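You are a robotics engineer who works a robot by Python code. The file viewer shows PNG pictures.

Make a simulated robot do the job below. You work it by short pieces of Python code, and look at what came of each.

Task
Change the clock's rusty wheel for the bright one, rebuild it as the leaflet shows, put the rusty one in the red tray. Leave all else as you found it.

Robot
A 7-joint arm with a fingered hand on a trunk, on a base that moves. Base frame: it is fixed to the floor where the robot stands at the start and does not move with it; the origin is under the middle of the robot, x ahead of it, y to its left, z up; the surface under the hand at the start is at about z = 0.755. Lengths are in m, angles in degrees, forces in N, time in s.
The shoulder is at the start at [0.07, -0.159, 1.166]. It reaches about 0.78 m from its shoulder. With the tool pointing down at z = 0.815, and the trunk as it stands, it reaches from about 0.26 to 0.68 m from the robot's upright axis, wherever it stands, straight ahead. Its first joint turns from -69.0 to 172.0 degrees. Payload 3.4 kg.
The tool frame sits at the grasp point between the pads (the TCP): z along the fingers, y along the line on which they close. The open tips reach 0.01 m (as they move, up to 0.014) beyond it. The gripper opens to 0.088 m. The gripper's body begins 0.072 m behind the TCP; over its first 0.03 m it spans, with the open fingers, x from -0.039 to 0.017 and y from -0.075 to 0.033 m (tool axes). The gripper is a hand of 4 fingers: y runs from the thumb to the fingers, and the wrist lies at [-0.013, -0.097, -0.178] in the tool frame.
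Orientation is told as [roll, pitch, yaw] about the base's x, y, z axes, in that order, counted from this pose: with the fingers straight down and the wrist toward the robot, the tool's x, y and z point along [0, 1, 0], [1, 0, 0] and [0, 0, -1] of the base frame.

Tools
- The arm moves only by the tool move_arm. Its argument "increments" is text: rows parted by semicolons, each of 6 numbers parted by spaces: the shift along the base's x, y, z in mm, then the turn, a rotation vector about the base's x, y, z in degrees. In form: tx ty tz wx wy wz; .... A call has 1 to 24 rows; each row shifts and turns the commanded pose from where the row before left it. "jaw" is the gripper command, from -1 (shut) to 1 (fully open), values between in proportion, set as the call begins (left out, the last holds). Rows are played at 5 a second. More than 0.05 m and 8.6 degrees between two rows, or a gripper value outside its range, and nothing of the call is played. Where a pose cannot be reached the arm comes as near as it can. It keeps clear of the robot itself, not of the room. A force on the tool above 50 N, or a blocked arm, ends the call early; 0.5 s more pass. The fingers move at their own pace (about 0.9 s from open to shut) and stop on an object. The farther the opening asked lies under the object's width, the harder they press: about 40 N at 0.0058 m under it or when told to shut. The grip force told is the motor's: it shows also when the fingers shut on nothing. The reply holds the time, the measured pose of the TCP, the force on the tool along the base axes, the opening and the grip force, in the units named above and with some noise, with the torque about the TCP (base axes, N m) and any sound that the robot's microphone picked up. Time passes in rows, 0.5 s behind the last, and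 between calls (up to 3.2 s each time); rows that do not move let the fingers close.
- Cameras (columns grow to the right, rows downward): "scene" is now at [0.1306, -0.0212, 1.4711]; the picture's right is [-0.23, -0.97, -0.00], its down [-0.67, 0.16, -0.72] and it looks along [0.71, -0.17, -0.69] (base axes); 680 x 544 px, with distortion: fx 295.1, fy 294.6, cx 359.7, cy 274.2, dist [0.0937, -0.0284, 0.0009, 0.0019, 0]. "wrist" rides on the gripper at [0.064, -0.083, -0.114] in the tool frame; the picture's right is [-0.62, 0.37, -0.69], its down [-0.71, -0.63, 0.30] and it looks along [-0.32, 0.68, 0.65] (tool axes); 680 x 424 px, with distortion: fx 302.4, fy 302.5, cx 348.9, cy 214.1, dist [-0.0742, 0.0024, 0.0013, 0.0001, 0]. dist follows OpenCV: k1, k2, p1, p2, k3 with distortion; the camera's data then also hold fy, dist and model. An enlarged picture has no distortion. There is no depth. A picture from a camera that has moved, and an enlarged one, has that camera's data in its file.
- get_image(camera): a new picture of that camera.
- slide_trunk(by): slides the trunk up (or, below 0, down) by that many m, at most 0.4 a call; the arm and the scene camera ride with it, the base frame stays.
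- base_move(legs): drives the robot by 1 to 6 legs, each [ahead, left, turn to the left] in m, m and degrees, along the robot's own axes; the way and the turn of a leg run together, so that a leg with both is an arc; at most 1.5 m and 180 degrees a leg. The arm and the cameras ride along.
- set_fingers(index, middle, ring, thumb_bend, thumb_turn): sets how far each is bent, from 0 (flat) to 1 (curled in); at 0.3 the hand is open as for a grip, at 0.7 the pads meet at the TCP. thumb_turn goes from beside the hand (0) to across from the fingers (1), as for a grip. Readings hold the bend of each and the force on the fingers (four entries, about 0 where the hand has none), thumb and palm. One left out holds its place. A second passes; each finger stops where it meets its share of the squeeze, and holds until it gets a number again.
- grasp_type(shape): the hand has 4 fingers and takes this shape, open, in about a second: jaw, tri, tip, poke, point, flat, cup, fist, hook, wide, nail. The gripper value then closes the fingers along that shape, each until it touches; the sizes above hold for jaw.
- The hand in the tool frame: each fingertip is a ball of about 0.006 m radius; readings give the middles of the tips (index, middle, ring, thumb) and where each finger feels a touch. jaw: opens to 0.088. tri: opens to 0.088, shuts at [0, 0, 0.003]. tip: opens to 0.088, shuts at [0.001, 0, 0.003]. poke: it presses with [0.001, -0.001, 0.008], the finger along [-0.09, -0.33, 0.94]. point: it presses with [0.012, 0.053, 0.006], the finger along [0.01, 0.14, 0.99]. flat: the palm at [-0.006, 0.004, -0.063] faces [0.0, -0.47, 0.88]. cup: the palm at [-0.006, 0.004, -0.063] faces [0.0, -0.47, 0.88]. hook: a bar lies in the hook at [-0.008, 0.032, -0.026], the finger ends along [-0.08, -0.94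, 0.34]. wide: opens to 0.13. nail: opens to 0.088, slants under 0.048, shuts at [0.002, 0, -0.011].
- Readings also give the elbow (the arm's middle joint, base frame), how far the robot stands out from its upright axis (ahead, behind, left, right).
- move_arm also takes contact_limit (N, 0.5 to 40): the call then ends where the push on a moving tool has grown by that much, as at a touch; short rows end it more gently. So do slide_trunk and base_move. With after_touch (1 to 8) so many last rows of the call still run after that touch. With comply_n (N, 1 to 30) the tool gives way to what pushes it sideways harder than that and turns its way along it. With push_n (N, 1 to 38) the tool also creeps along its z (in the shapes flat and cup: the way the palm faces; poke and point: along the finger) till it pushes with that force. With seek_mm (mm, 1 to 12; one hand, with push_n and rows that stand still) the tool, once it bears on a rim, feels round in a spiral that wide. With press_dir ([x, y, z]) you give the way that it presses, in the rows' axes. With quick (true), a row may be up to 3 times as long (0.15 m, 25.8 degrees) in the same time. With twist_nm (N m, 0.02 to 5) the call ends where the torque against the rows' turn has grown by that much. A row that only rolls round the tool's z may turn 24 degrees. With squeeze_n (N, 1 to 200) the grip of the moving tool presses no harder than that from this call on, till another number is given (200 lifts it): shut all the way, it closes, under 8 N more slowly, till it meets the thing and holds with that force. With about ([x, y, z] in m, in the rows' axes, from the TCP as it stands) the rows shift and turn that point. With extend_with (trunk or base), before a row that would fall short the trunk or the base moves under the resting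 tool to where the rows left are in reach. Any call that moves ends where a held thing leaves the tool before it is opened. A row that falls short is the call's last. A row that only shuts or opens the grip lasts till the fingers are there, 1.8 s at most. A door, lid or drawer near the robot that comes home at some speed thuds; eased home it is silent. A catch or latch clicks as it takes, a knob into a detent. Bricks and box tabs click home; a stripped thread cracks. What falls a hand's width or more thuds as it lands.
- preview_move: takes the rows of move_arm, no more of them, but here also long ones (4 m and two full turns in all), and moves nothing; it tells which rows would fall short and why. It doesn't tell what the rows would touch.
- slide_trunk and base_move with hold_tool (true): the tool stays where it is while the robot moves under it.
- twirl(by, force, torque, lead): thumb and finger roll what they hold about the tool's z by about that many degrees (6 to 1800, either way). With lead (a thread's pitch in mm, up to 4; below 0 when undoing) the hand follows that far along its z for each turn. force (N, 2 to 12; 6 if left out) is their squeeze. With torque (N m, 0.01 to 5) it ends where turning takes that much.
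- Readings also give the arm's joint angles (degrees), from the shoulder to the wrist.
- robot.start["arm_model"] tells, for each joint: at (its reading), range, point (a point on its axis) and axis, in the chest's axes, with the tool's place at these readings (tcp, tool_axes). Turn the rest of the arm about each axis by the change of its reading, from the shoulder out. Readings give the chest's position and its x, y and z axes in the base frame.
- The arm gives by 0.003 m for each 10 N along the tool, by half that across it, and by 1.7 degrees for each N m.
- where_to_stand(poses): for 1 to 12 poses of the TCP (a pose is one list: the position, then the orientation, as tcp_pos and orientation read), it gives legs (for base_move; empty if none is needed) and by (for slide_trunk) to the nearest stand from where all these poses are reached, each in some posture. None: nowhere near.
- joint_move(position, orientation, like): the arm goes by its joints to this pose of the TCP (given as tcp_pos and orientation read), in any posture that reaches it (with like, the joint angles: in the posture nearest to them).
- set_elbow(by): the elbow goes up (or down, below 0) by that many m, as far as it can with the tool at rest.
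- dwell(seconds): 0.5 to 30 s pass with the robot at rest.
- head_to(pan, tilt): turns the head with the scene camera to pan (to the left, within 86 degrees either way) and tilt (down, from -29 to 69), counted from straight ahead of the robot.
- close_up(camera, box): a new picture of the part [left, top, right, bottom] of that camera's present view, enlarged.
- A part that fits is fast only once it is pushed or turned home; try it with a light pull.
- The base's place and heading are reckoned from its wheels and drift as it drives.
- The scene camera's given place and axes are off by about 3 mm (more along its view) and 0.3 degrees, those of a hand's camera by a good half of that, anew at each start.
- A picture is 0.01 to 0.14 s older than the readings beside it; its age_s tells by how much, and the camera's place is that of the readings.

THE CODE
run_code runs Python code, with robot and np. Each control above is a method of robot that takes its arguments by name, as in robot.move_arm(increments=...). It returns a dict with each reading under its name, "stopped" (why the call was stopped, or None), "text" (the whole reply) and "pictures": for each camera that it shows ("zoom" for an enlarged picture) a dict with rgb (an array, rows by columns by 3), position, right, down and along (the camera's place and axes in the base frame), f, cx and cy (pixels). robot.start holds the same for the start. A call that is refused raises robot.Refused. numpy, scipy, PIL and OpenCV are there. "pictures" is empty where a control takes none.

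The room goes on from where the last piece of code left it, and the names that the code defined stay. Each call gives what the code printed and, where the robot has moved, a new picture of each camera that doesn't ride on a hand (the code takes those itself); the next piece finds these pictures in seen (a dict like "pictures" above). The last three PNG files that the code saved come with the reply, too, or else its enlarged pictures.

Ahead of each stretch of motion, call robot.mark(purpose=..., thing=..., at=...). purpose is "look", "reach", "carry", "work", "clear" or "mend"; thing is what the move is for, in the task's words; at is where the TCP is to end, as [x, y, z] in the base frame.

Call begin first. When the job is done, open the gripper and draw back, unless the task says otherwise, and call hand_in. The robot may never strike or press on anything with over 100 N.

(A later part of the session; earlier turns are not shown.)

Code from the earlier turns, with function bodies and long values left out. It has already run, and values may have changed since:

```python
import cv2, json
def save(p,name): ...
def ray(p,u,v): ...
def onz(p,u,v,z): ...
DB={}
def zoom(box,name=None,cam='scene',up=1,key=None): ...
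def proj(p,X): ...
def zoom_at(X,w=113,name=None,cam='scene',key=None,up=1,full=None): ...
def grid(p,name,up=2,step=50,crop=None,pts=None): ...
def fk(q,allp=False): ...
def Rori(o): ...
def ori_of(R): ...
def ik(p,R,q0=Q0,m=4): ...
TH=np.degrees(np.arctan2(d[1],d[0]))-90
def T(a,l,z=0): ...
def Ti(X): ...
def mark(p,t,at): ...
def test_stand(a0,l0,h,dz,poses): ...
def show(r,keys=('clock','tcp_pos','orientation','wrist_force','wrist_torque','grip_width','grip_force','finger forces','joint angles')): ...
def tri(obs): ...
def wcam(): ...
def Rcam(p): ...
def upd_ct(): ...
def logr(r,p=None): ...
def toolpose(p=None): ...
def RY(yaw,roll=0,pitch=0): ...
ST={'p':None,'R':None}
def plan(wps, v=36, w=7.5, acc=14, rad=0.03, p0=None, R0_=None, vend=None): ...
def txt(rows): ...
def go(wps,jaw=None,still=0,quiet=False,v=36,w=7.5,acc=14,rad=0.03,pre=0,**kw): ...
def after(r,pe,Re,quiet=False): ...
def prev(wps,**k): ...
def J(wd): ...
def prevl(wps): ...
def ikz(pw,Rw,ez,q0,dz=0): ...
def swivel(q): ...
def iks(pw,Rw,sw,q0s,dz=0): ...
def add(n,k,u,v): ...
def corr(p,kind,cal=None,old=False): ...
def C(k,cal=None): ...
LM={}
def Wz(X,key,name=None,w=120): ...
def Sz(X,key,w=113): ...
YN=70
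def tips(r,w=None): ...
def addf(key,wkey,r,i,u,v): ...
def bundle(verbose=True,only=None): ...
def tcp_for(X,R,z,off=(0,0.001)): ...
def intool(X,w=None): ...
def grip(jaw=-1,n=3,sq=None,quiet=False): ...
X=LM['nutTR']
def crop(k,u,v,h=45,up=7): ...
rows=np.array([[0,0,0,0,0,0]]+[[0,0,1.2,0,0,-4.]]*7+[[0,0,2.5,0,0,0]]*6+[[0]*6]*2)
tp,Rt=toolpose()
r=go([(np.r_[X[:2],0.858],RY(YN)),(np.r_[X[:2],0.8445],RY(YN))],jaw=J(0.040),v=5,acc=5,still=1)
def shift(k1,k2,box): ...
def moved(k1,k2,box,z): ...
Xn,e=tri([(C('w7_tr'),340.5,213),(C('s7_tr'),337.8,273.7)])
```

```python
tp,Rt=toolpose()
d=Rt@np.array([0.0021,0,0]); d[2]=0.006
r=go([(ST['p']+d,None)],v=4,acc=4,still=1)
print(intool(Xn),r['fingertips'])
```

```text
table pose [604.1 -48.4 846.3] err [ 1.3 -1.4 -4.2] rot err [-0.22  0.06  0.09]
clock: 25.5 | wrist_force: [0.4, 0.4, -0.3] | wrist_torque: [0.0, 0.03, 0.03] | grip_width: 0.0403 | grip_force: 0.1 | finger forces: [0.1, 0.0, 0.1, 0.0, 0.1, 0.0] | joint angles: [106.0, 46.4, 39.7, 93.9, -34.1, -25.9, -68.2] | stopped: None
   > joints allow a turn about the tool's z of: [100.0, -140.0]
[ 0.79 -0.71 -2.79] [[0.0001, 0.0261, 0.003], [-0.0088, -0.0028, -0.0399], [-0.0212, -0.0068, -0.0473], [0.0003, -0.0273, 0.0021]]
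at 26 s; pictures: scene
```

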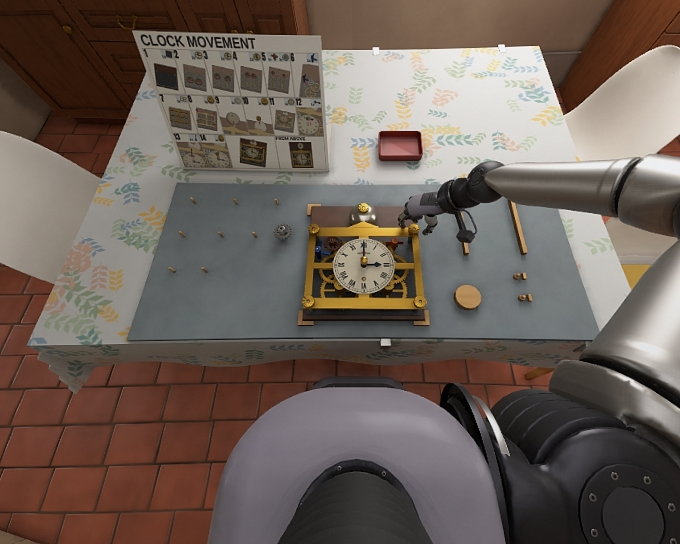

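```python
ST['p'],_=toolpose(); ST['R']=RY(YN)
mark('work','far right frame nut',ST['p'])
r=robot.twirl(by=-360,force=7,lead=-1.0); after(r,None,None); print(r['text'])
DB['w8']=ST['w']; Wz(X,'w8_tr',w=150); Sz(X,'s8_tr')
grid(DB['w8_tr'],'a.png',up=1.5);grid(DB['s8_tr'],'b.png',up=4,step=20,crop=(200,150,500,380))
```

```text
table pose [602.5 -48.5 849.1] err None rot err None
clock: 62.2 | wrist_force: [-0.3, 0.6, 0.8] | wrist_torque: [0.0, -0.02, 0.02] | grip_width: 0.0255 | grip_force: 0.1 | finger forces: [0.0, 0.0, 0.0, 0.1, 0.0, 0.1] | joint angles: [108.1, 45.5, 37.2, 94.9, -31.2, -24.7, -69.6] | stopped: None
   > mean force: [0.1, 0.07, -0.47]
   > fingers rolled: -360.0
   > strokes: 4
clock: 62.2
tcp_pos: [0.5837, -0.1597, 0.849]
orientation: [-0.2, 0.3, 59.0]
wrist_force: [-0.3, 0.6, 0.8]
mean force: [0.1, 0.07, -0.47]
wrist_torque: [0.0, -0.02, 0.02]
grip_width: 0.0255
grip_force: 0.1
shape: tip
bend: [0.57, 0.94, 0.95, 0.58, 1.0]
finger forces: [0.0, 0.0, 0.0, 0.1, 0.0, 0.1]
fingertips: [[0.0002, 0.0189, 0.002], [-0.0071, -0.0036, -0.0414], [-0.0212, -0.0068, -0.0473], [-0.0005, -0.0197, 0.0026]]
joint angles: [108.1, 45.5, 37.2, 94.9, -31.2, -24.7, -69.6]
elbow: [0.3286, -0.3305, 1.2137]
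trunk travel left (down, up): [-0.79, 0.05]
robot x, y, heading: [0.126, 0.0624, -11.0]
stands out: [0.538, 0.251, 0.257, 0.425]
chest position: [0.1244, 0.0608, 1.1675]
chest axes: [[0.982, -0.1887, -0.0007], [0.1887, 0.982, 0.0013], [0.0005, -0.0014, 1.0]]
head pan, tilt: [0.0, 66.0]
fingers rolled: -360.0
strokes: 4
at 62 s; pictures: scene, a.png, b.png
```

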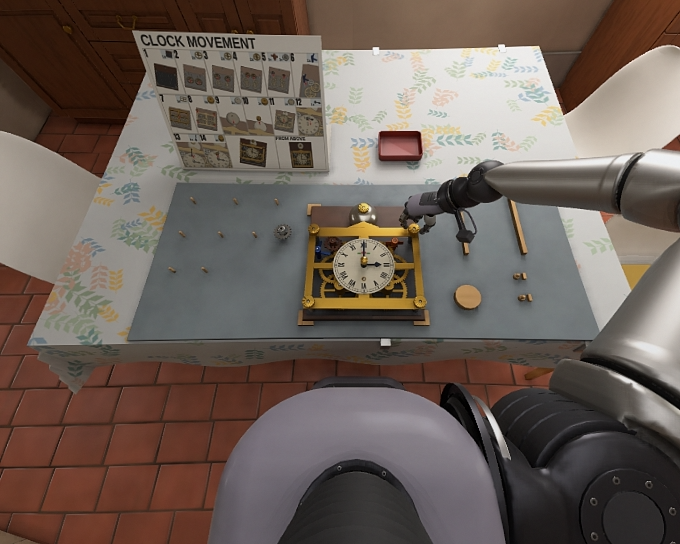

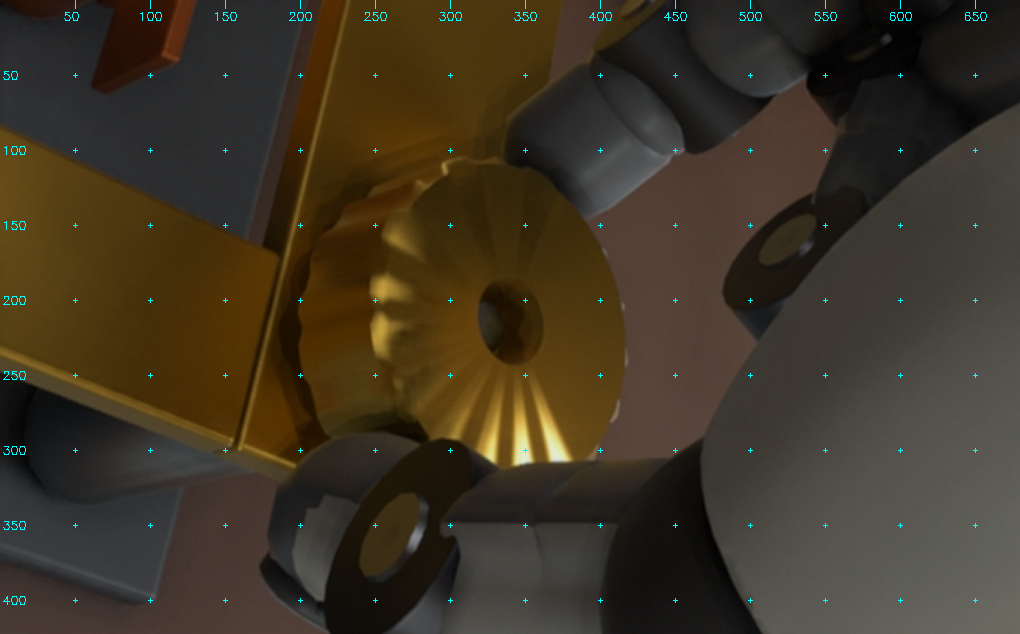

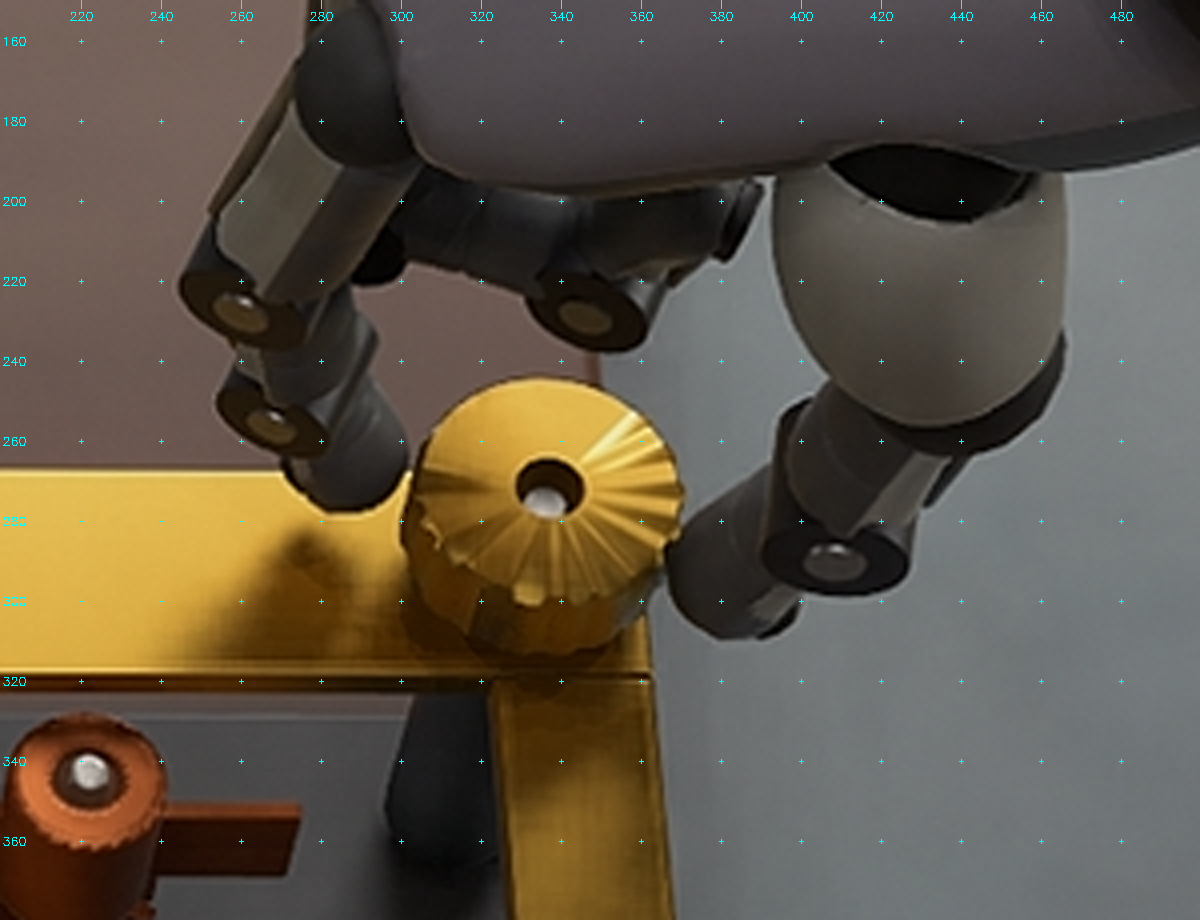

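```python
import time
t0=time.time()
r=robot.twirl(by=-1440,force=7,lead=-1.0); after(r,None,None); print(time.time()-t0); print(r['fingertips'])
tp,Rt=toolpose(); DB['w9']=ST['w']; Wz(tp,'w9_tr',w=150); Sz(X,'s9_tr')
grid(DB['w9_tr'],'a.png',up=1.5);grid(DB['s9_tr'],'b.png',up=4,step=20,crop=(200,150,500,380))
```

```text
table pose [602.6 -48.4 853.4] err None rot err None
clock: 127.5 | wrist_force: [0.1, 0.4, 0.5] | wrist_torque: [0.01, 0.0, 0.03] | grip_width: 0.027 | grip_force: 0.0 | finger forces: [0.0, 0.0, 0.0, 0.0, 0.0, 0.0] | joint angles: [93.6, 15.4, 48.3, 54.7, -48.3, -94.7, -162.5] | stopped: None
   > mean force: [0.02, -0.27, -0.08]
   > fingers rolled: -840.0
   > strokes: 6
108.1356270313263
[[0.0005, 0.02, 0.0047], [-0.0067, -0.0031, -0.0394], [-0.0212, -0.0068, -0.0473], [-0.0002, -0.0206, 0.0033]]
at 128 s; pictures: scene, a.png, b.png
```

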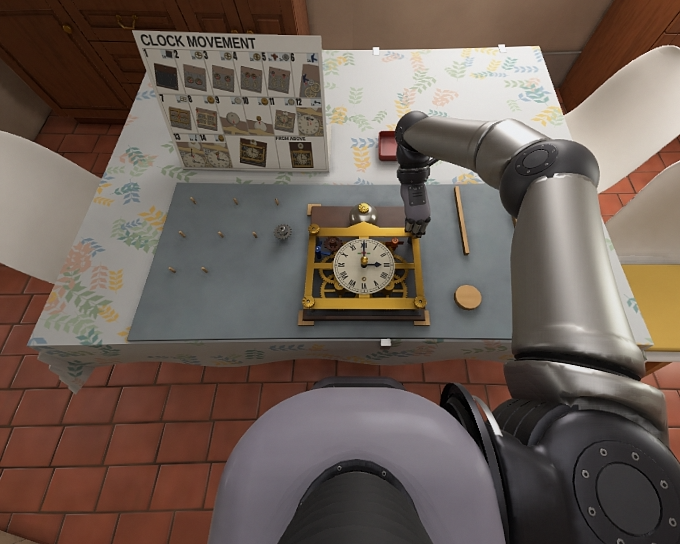

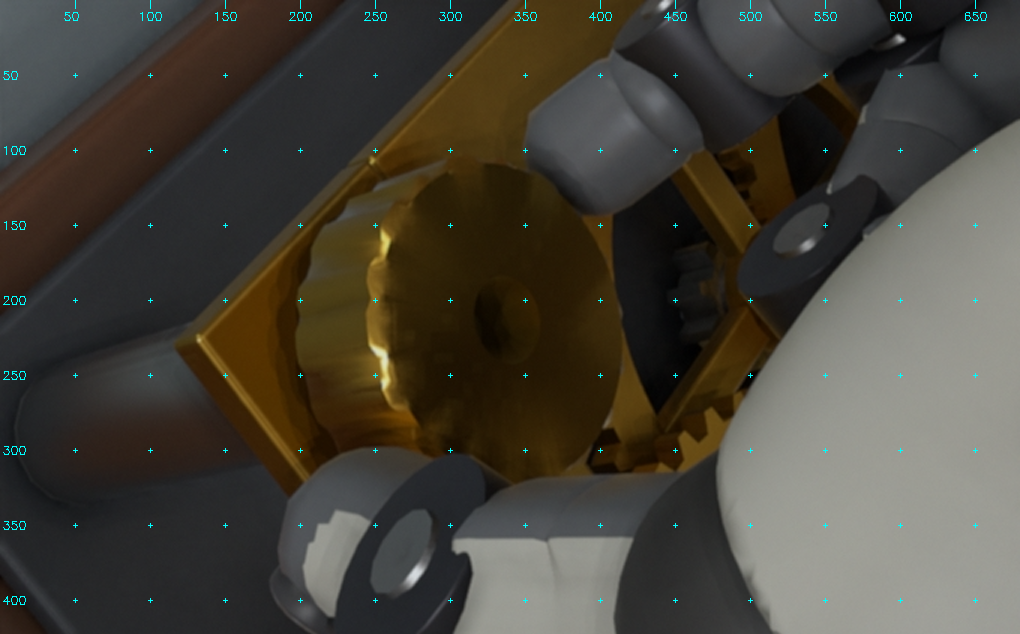

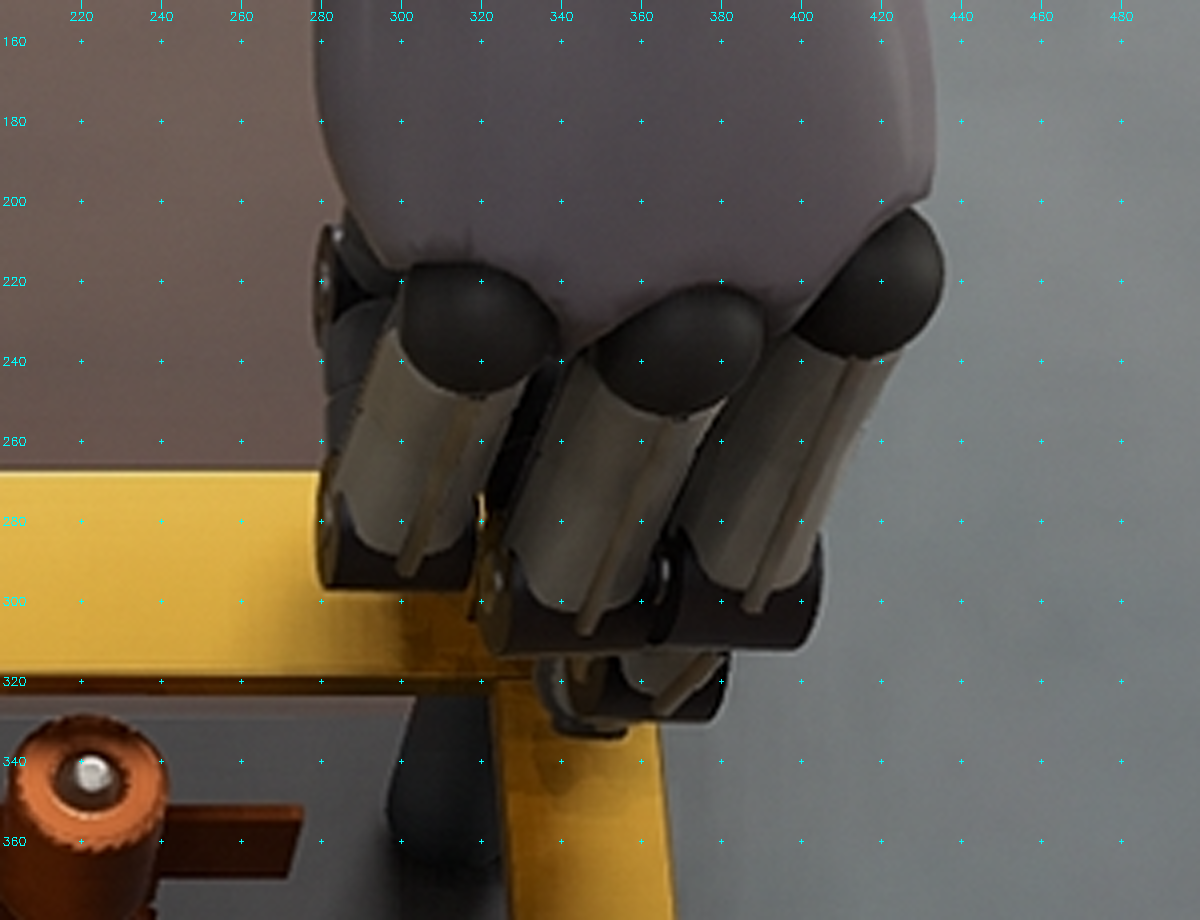

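```python
def height_on_axis(k,u,v,xy):
    o,d=ray(C(k),u,v); t=((np.array(xy[:2])-o[:2])@d[:2])/(d[:2]@d[:2]); P=o+t*d; return P[2]*1000,np.linalg.norm(P[:2]-xy[:2])*1000
for k,u,v in [('w7_tr',340.5,213),('w8_tr',340,214.7),('w9_tr',338,212.7)]:
    print(k,height_on_axis(k,u,v,Xn),intool(onz(C(k),u,v,0.849),DB[k[:2]]))
print(ori_of(toolpose()[1])[2]-TH, ST['last']['text'])
zoom([200,170,430,330],'a.png',cam='wrist',up=2)
```

```text
w7_tr (np.float64(849.5815834596148), np.float64(0.22129401119144515)) [ 2.27 -0.29 -3.48]
w8_tr (np.float64(849.4764969517812), np.float64(0.4533904880907094)) [-1.43 -0.06  0.1 ]
w9_tr (np.float64(852.9652060764353), np.float64(0.38219982747409453)) [-2.01  2.17  4.42]
189.5702757774033 clock: 127.5
tcp_pos: [0.5829, -0.1588, 0.8528]
orientation: [-0.5, 0.5, 178.7]
wrist_force: [0.1, 0.4, 0.5]
mean force: [0.02, -0.27, -0.08]
wrist_torque: [0.01, 0.0, 0.03]
grip_width: 0.027
grip_force: 0.0
shape: tip
bend: [0.56, 0.93, 0.95, 0.57, 1.0]
finger forces: [0.0, 0.0, 0.0, 0.0, 0.0, 0.0]
fingertips: [[0.0005, 0.02, 0.0047], [-0.0067, -0.0031, -0.0394], [-0.0212, -0.0068, -0.0473], [-0.0002, -0.0206, 0.0033]]
joint angles: [93.6, 15.4, 48.3, 54.7, -48.3, -94.7, -162.5]
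elbow: [0.4237, -0.2113, 1.1661]
trunk travel left (down, up): [-0.79, 0.05]
robot x, y, heading: [0.126, 0.0624, -11.0]
stands out: [0.645, 0.251, 0.257, 0.29]
chest position: [0.1249, 0.0612, 1.1675]
chest axes: [[0.982, -0.1887, -0.001], [0.1887, 0.982, 0.0009], [0.0009, -0.0011, 1.0]]
head pan, tilt: [0.0, 66.0]
fingers rolled: -840.0
strokes: 6
at 128 s; pictures: a.png
```

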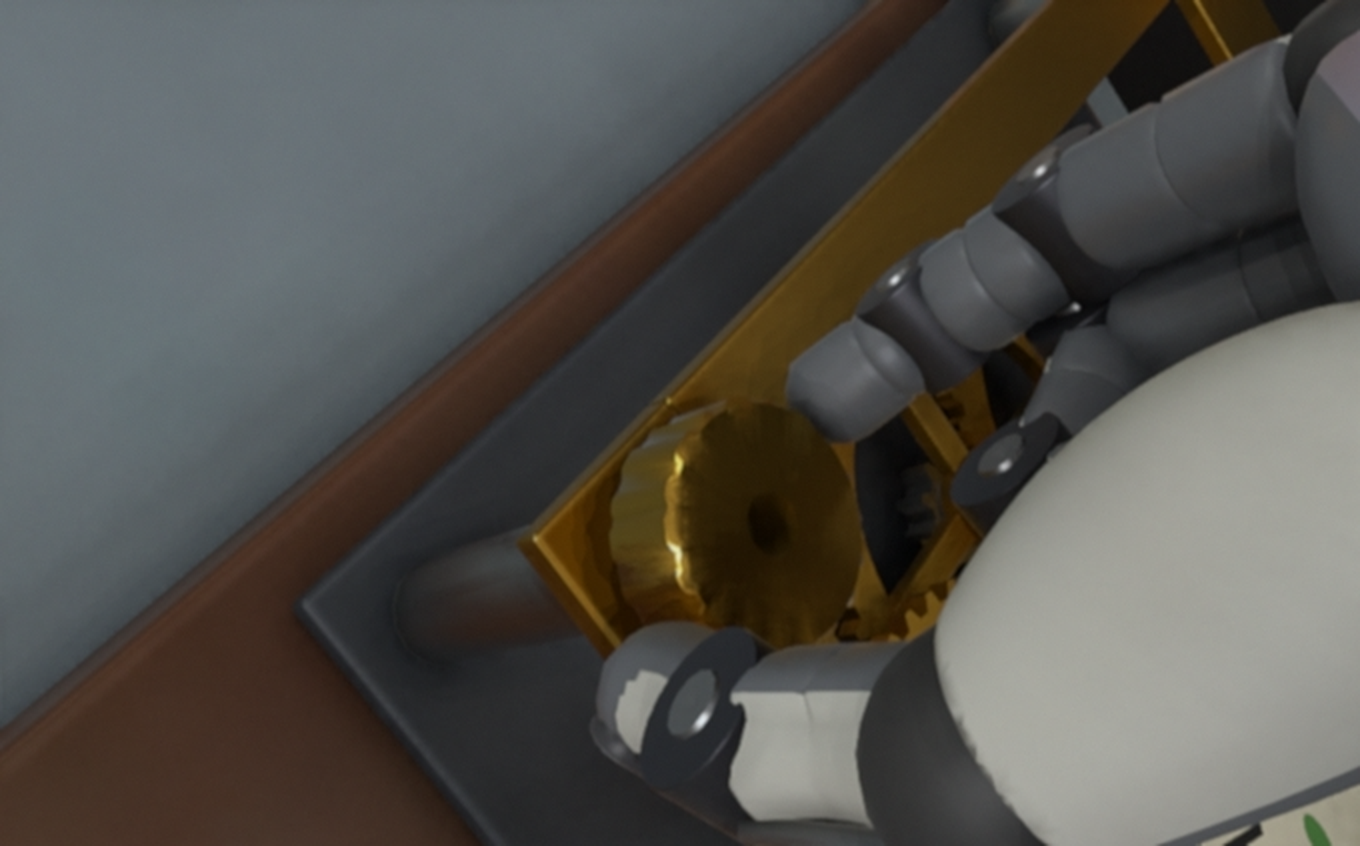

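```python
TURN={'TR':1200}
t0=time.time()
r=robot.twirl(by=-1440,force=7,lead=-1.0); after(r,None,None); print(time.time()-t0); print(r['fingertips'],ori_of(toolpose()[1])[2]-TH)
tp,Rt=toolpose(); DB['w10']=ST['w']; Wz(tp,'w10_tr',w=150); Sz(X,'s10_tr')
grid(DB['w10_tr'],'a.png',up=1.5);grid(DB['s10_tr'],'b.png',up=4,step=20,crop=(200,150,500,380))
```

```text
table pose [603.  -47.9 860.9] err None rot err None
clock: 171.9 | wrist_force: [-0.5, 0.3, -0.8] | wrist_torque: [-0.01, -0.01, 0.01] | grip_width: 0.0168 | grip_force: 7.6 | finger forces: [7.4, 0.0, 0.0, 0.0, 7.1, 0.1] | joint angles: [94.3, 15.5, 48.1, 54.7, -47.4, -95.6, -162.5] | stopped: it has come off its thread and is still held
   > touch: [[0.0009, 0.0112, 0.0043], -, -, [-0.0007, -0.0132, 0.003]]
   > fingers rolled: -540.0
   > strokes: 4
   > stopped: it has come off its thread and is still held
68.26338624954224
[[0.0016, 0.0138, 0.0038], [-0.0074, -0.0023, -0.0497], [-0.0209, -0.0045, -0.0551], [0.0001, -0.0172, 0.0017]] 189.11054691375585
at 172 s; pictures: scene, a.png, b.png
```

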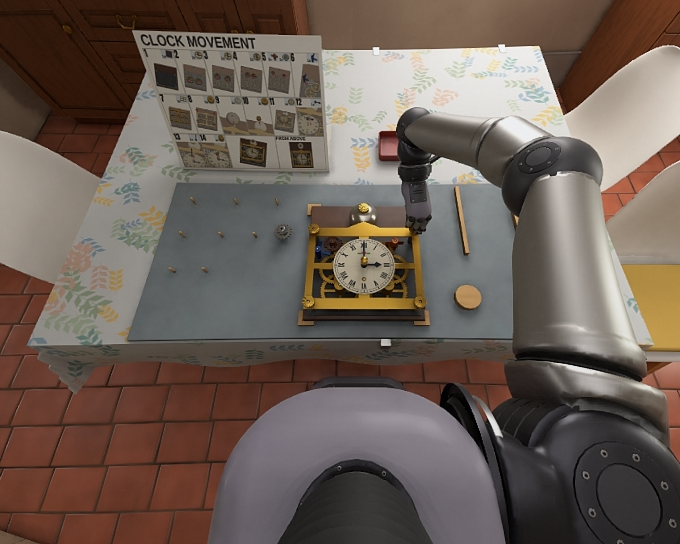

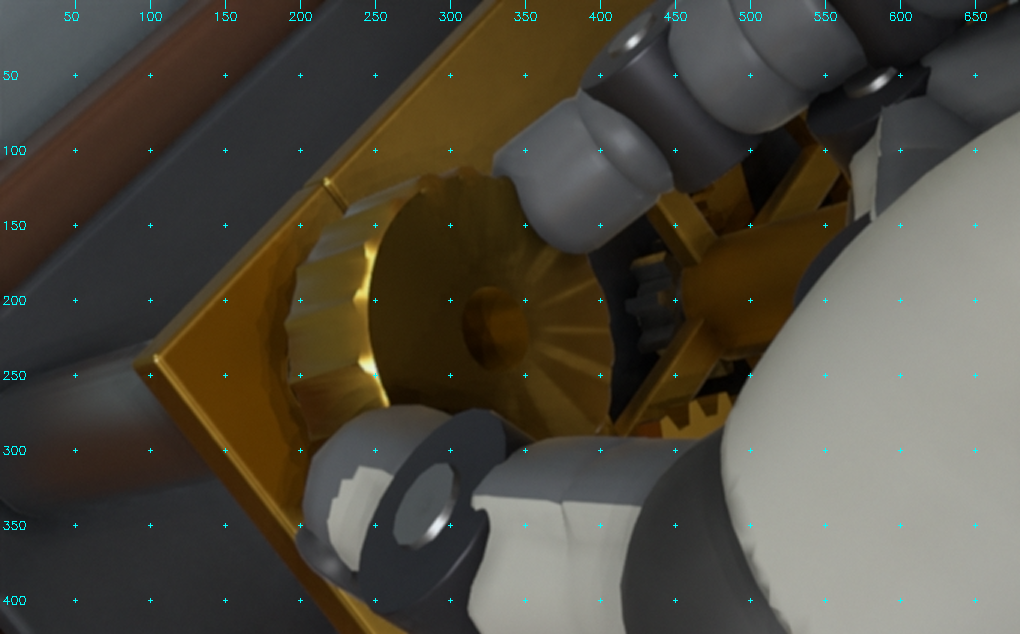

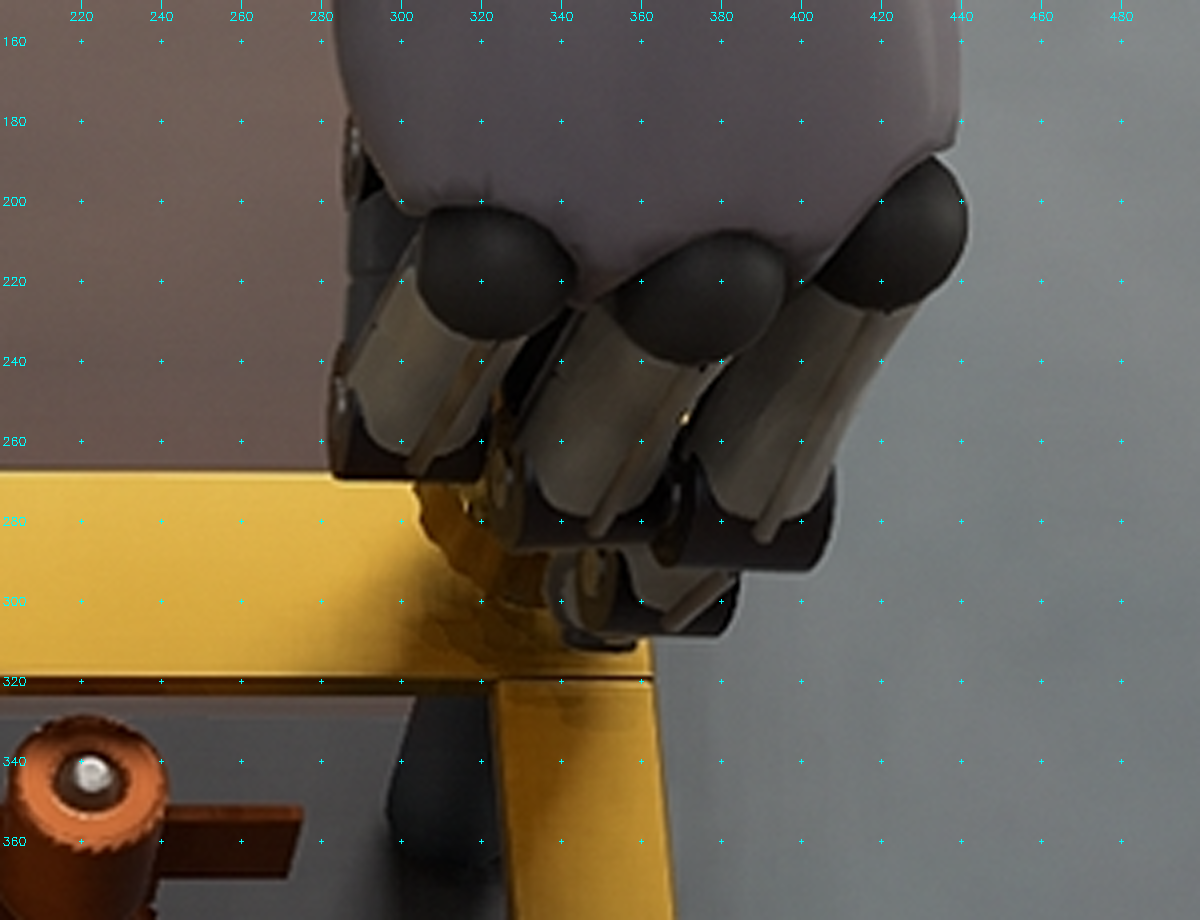

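```python
print('rails',[ (Ti(onz(C('s2_rails'),u,v,0.775))*1000).round(1) for u,v in [(129,65),(216.5,467),(433,65),(556,467)]])
print('railbot',[ (Ti(onz(C('s2_rails'),u,v,0.761))*1000).round(1) for u,v in [(120.5,85),(184.5,482)]])
PARK={'TR':(0.545,-0.21),'BR':(0.545,-0.142)}
tp,Rt=toolpose(); ST['p']=tp; ST['R']=RY(189.3)
wps=[(tp+[0,0,0.03],None),(T(0.555,-0.19,0.86),RY(95)),(T(*PARK['TR'],0.792),RY(70))]
prev(wps,v=28)
```

```text
rails [array([ 788.8, -187.3,  775. ]), array([ 578.1, -196.2,  775. ]), array([ 788.9, -328.3,  775. ]), array([ 578. , -337.5,  775. ])]
railbot [array([ 788.9, -187.4,  761. ]), array([ 578.4, -187.4,  761. ])]
19 every row is in reach
fingertips at the last pose, as now bent (base frame): [[0.501, -0.296, 0.788], [0.499, -0.314, 0.841], [0.51, -0.322, 0.847], [0.486, -0.323, 0.79]]
at 172 s; pictures: scene
```

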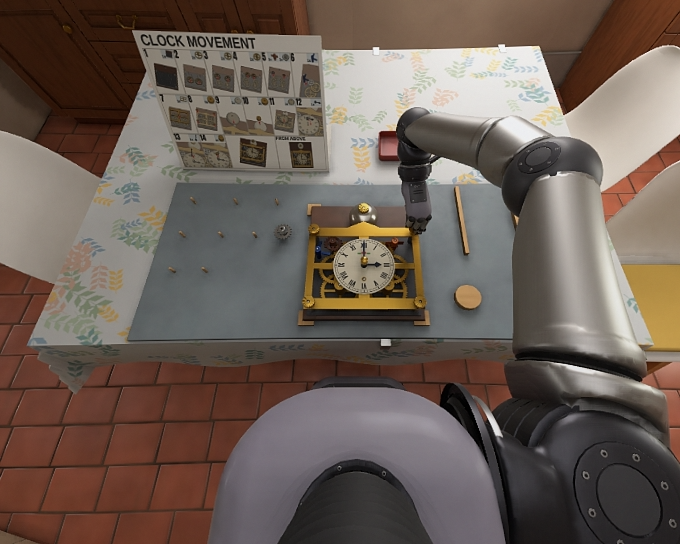

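```python
mark('carry','far right frame nut',T(*PARK['TR'],0.776))
r=go(wps,v=28,acc=10,still=1)
tp,Rt=toolpose(); DB['w11']=ST['w']; Wz(tp,'w11_n',w=150); Sz(tp,'s11_n'); Sz(X,'s11_tr')
grid(DB['w11_n'],'a.png',up=1.5);grid(DB['s11_n'],'b.png',up=4,step=20,crop=(200,150,500,380));grid(DB['s11_tr'],'c.png',up=5,step=10,crop=(250,200,430,350))
```

```text
table pose [ 544.1 -210.6  792.7] err [-0.9 -0.6  0.7] rot err [-0.46 -0.5  -0.06]
clock: 176.3 | wrist_force: [0.7, 0.4, 0.1] | wrist_torque: [-0.02, 0.02, 0.02] | grip_width: 0.0168 | grip_force: 9.6 | finger forces: [9.7, 0.0, 0.0, 0.1, 9.8, 0.0] | joint angles: [100.7, 67.5, 36.2, 86.7, -26.6, -37.1, -98.8] | stopped: None
   > touch: [[-0.0003, 0.0106, 0.0043], -, -, [-0.0015, -0.013, 0.003]]
   > joints allow a turn about the tool's z of: [360.0, -120.0]
at 176 s; pictures: scene, a.png, b.png, c.png
```

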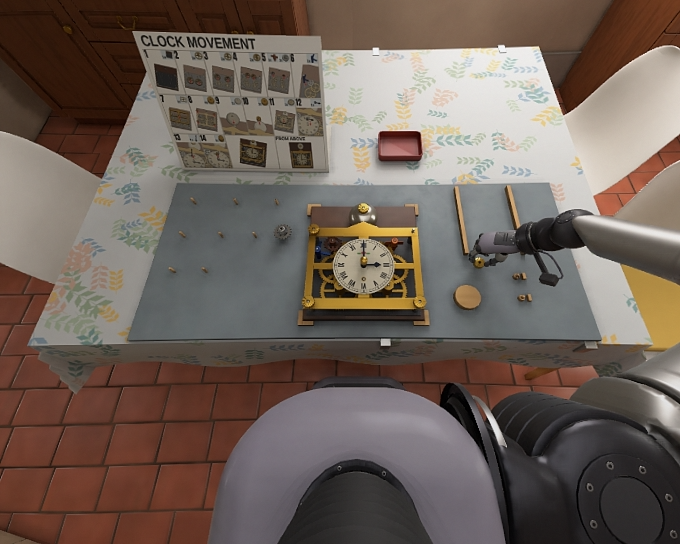

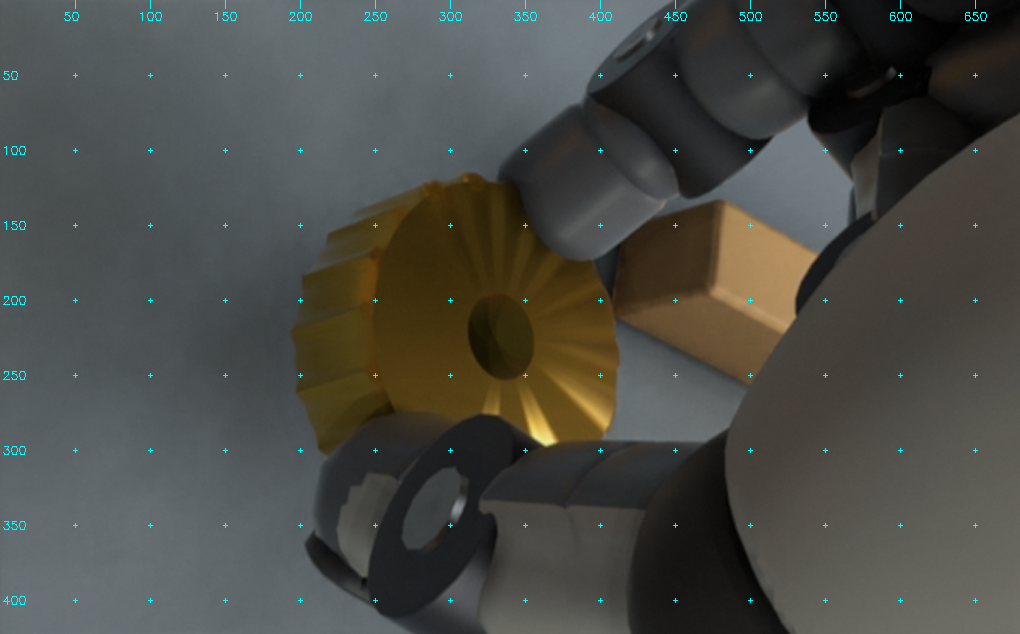

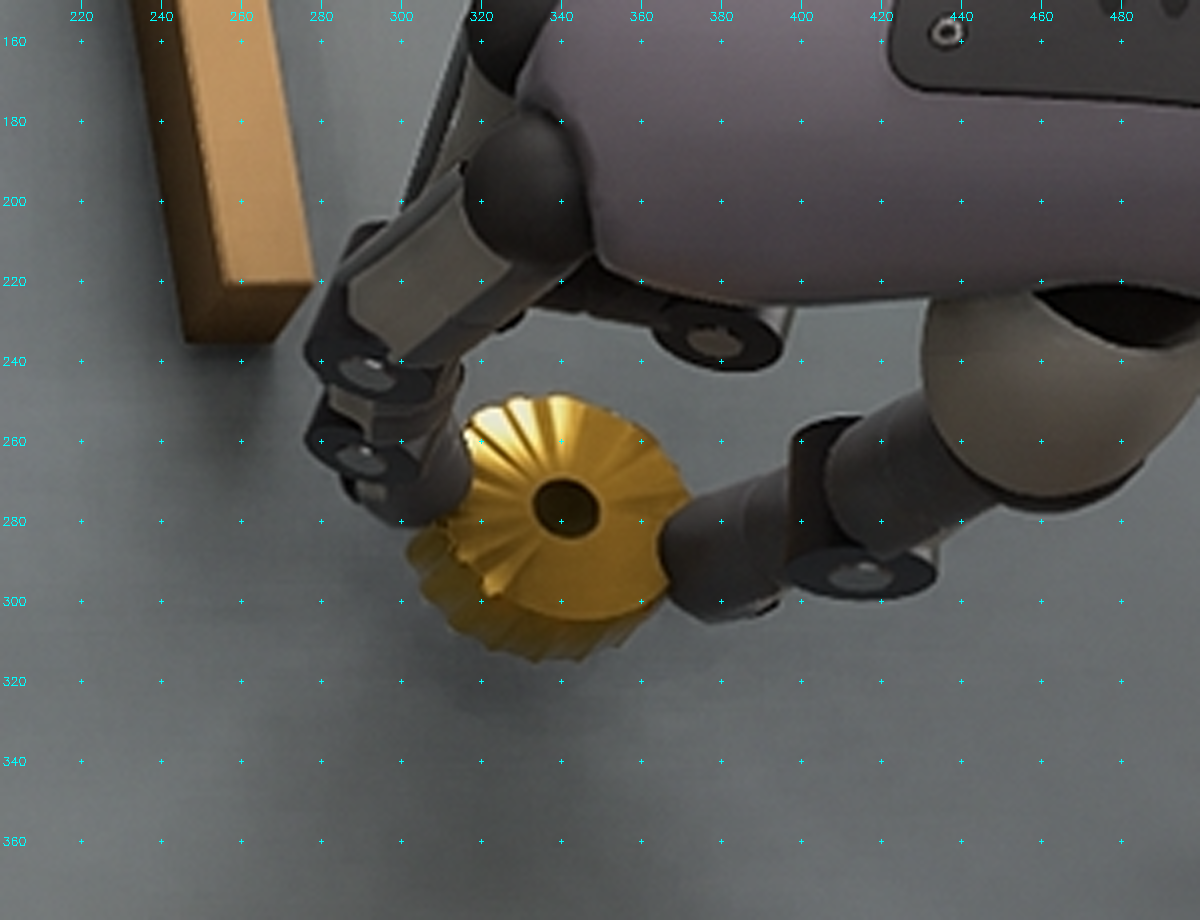

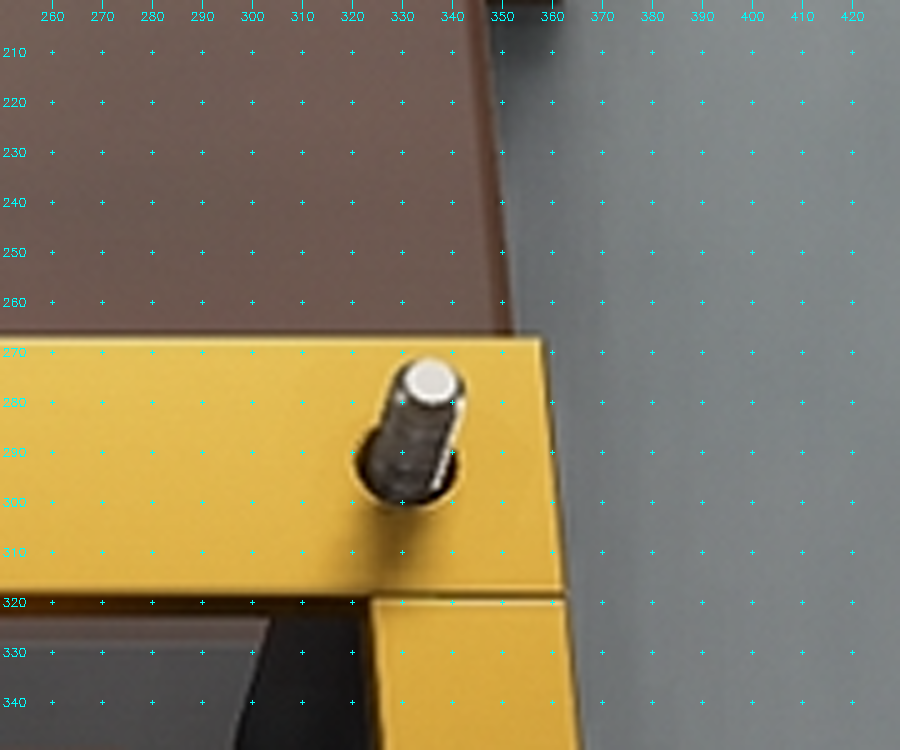

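```python
r=go([(ST['p']-[0,0,0.024],None)],v=4,acc=4,still=1,contact_limit=2.5)
tp,Rt=toolpose(); DB['w12']=ST['w']; Wz(tp,'w12_n',w=150)
grid(DB['w12_n'],'a.png',up=1.5)
```

```text
table pose [ 542.8 -211.3  783.9] err [-2.2 -1.3 15.9] rot err [-0.52 -0.46  0.03]
clock: 177.8 | wrist_force: [-0.2, -0.4, 0.2] | wrist_torque: [-0.02, -0.02, -0.03] | grip_width: 0.0167 | grip_force: 9.9 | finger forces: [10.2, 0.0, 0.0, 0.0, 10.2, 0.0] | joint angles: [98.1, 66.6, 37.4, 85.3, -24.9, -36.7, -100.7] | stopped: stopped in row 5: the force on the tool changed by as much as was asked; the commanded pose now lies on the row's line, as far along as the tool got
   > touch: [[-0.0001, 0.0114, 0.0038], -, -, [-0.0007, -0.0136, 0.0032]]
   > joints allow a turn about the tool's z of: [360.0, -120.0]
   > stopped in row 5: the force on the tool changed by as much as was asked; the commanded pose now lies on the row's line, as far along as the tool got
at 178 s; pictures: scene, a.png
```

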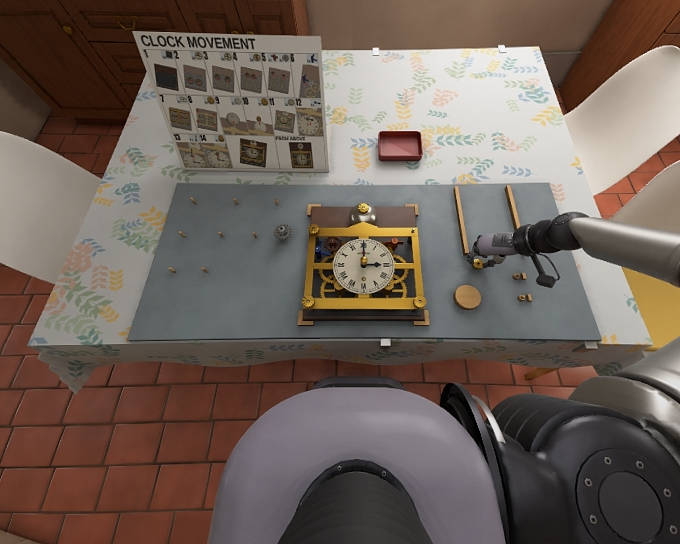

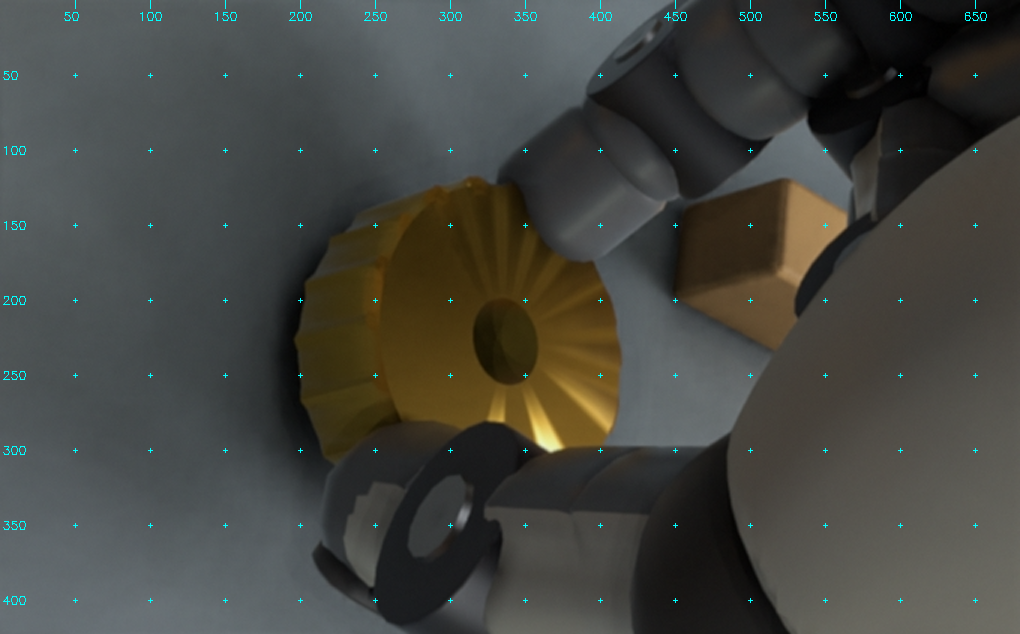

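```python
for n,o in dict(top=[('w11_n',473,194),('w12_n',518,184),('s11_n',278,220)],bot=[('w11_n',409,210),('w12_n',450,199),('s11_n',267.5,235.5)],nut=[('w11_n',333.7,224),('s11_n',341.3,276.8)]).items():
    P_,e=tri([(C(k),u,v) for k,u,v in o]); print(n,(Ti(P_)*1000).round(1),e, intool(P_,DB['w11']))
```

```text
top [ 574.2 -195.   781.5] [np.float64(0.83), np.float64(0.55), np.float64(0.38)] [-22.74  24.89  11.37]
bot [ 573.9 -195.   768.7] [np.float64(1.03), np.float64(0.43), np.float64(0.72)] [-22.36  24.93  24.18]
nut [ 542.8 -212.5  791.9] [np.float64(0.61), np.float64(0.61)] [ 0.62 -2.32  0.76]
at 178 s; pictures: none, as the robot has not moved
```

```python
ZM=0.768
tp,Rt=toolpose(); ST['p']=tp; ST['R']=Rt
NP={'TR':np.r_[(tp+Rt@np.array([0.0006,-0.0023,0]))[:2],ZM+0.014]}
mark('clear','far right frame nut',tp+[0,0,0.04])
r=go([(tp+[0,0,0.035],RY(70))],jaw=J(0.042),pre=2,v=20,acc=10,quiet=True)
IDX=np.array([0.0013,0.048,0.0018])
def orb_pose(Xc,R,rho,phi,z):
    p=np.array(Xc,float)+rho*np.array([np.cos(np.radians(phi+TH)),np.sin(np.radians(phi+TH)),0])-R@IDX; p[2]=z; return p
XB=LM['nutBR']+T(-0.0013,-0.0006,0.001)
YO=80
mark('reach','near right frame nut',orb_pose(XB,RY(YO),0.025,YO,0.8455))
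wps=[(T(0.50,-0.165,0.875),RY(75)),(orb_pose(XB,RY(YO),0.025,YO,0.872),RY(YO)),(orb_pose(XB,RY(YO),0.025,YO,0.858),RY(YO))]
r=go(wps,jaw=1,v=30,acc=12,still=1); print(r['fingertips'])
DB['w13']=ST['w']; Wz(XB,'w13_br',w=150); Sz(XB,'s13_br'); Sz(NP['TR'],'s13_pk')
grid(DB['w13_br'],'a.png',pts=proj(C('w13_br'),np.vstack([tips(r),XB])));grid(DB['s13_br'],'b.png',up=3,step=20,crop=(200,100,640,400),pts=proj(C('s13_br'),np.vstack([tips(r),XB])))
```

```text
table pose [422.9 -71.4 857.8] err [ 2.1 -0.4 -0.2] rot err [ 0.21 -0.06 -0.04]
clock: 183.6 | wrist_force: [-0.6, -0.2, -0.6] | wrist_torque: [0.04, -0.01, -0.03] | grip_width: 0.0824 | grip_force: 0.0 | finger forces: [0.0, 0.1, 0.0, 0.0, 0.1, 0.0] | joint angles: [131.0, 78.3, 15.3, 131.2, -74.3, -29.8, -52.5] | stopped: None
   > joints allow a turn about the tool's z of: [10.0, -220.0]
[[-0.0002, 0.0487, 0.0015], [-0.0067, -0.0033, -0.0399], [-0.0207, -0.006, -0.0466], [-0.0001, -0.0503, 0.0007]]
at 184 s; pictures: scene, a.png, b.png
```

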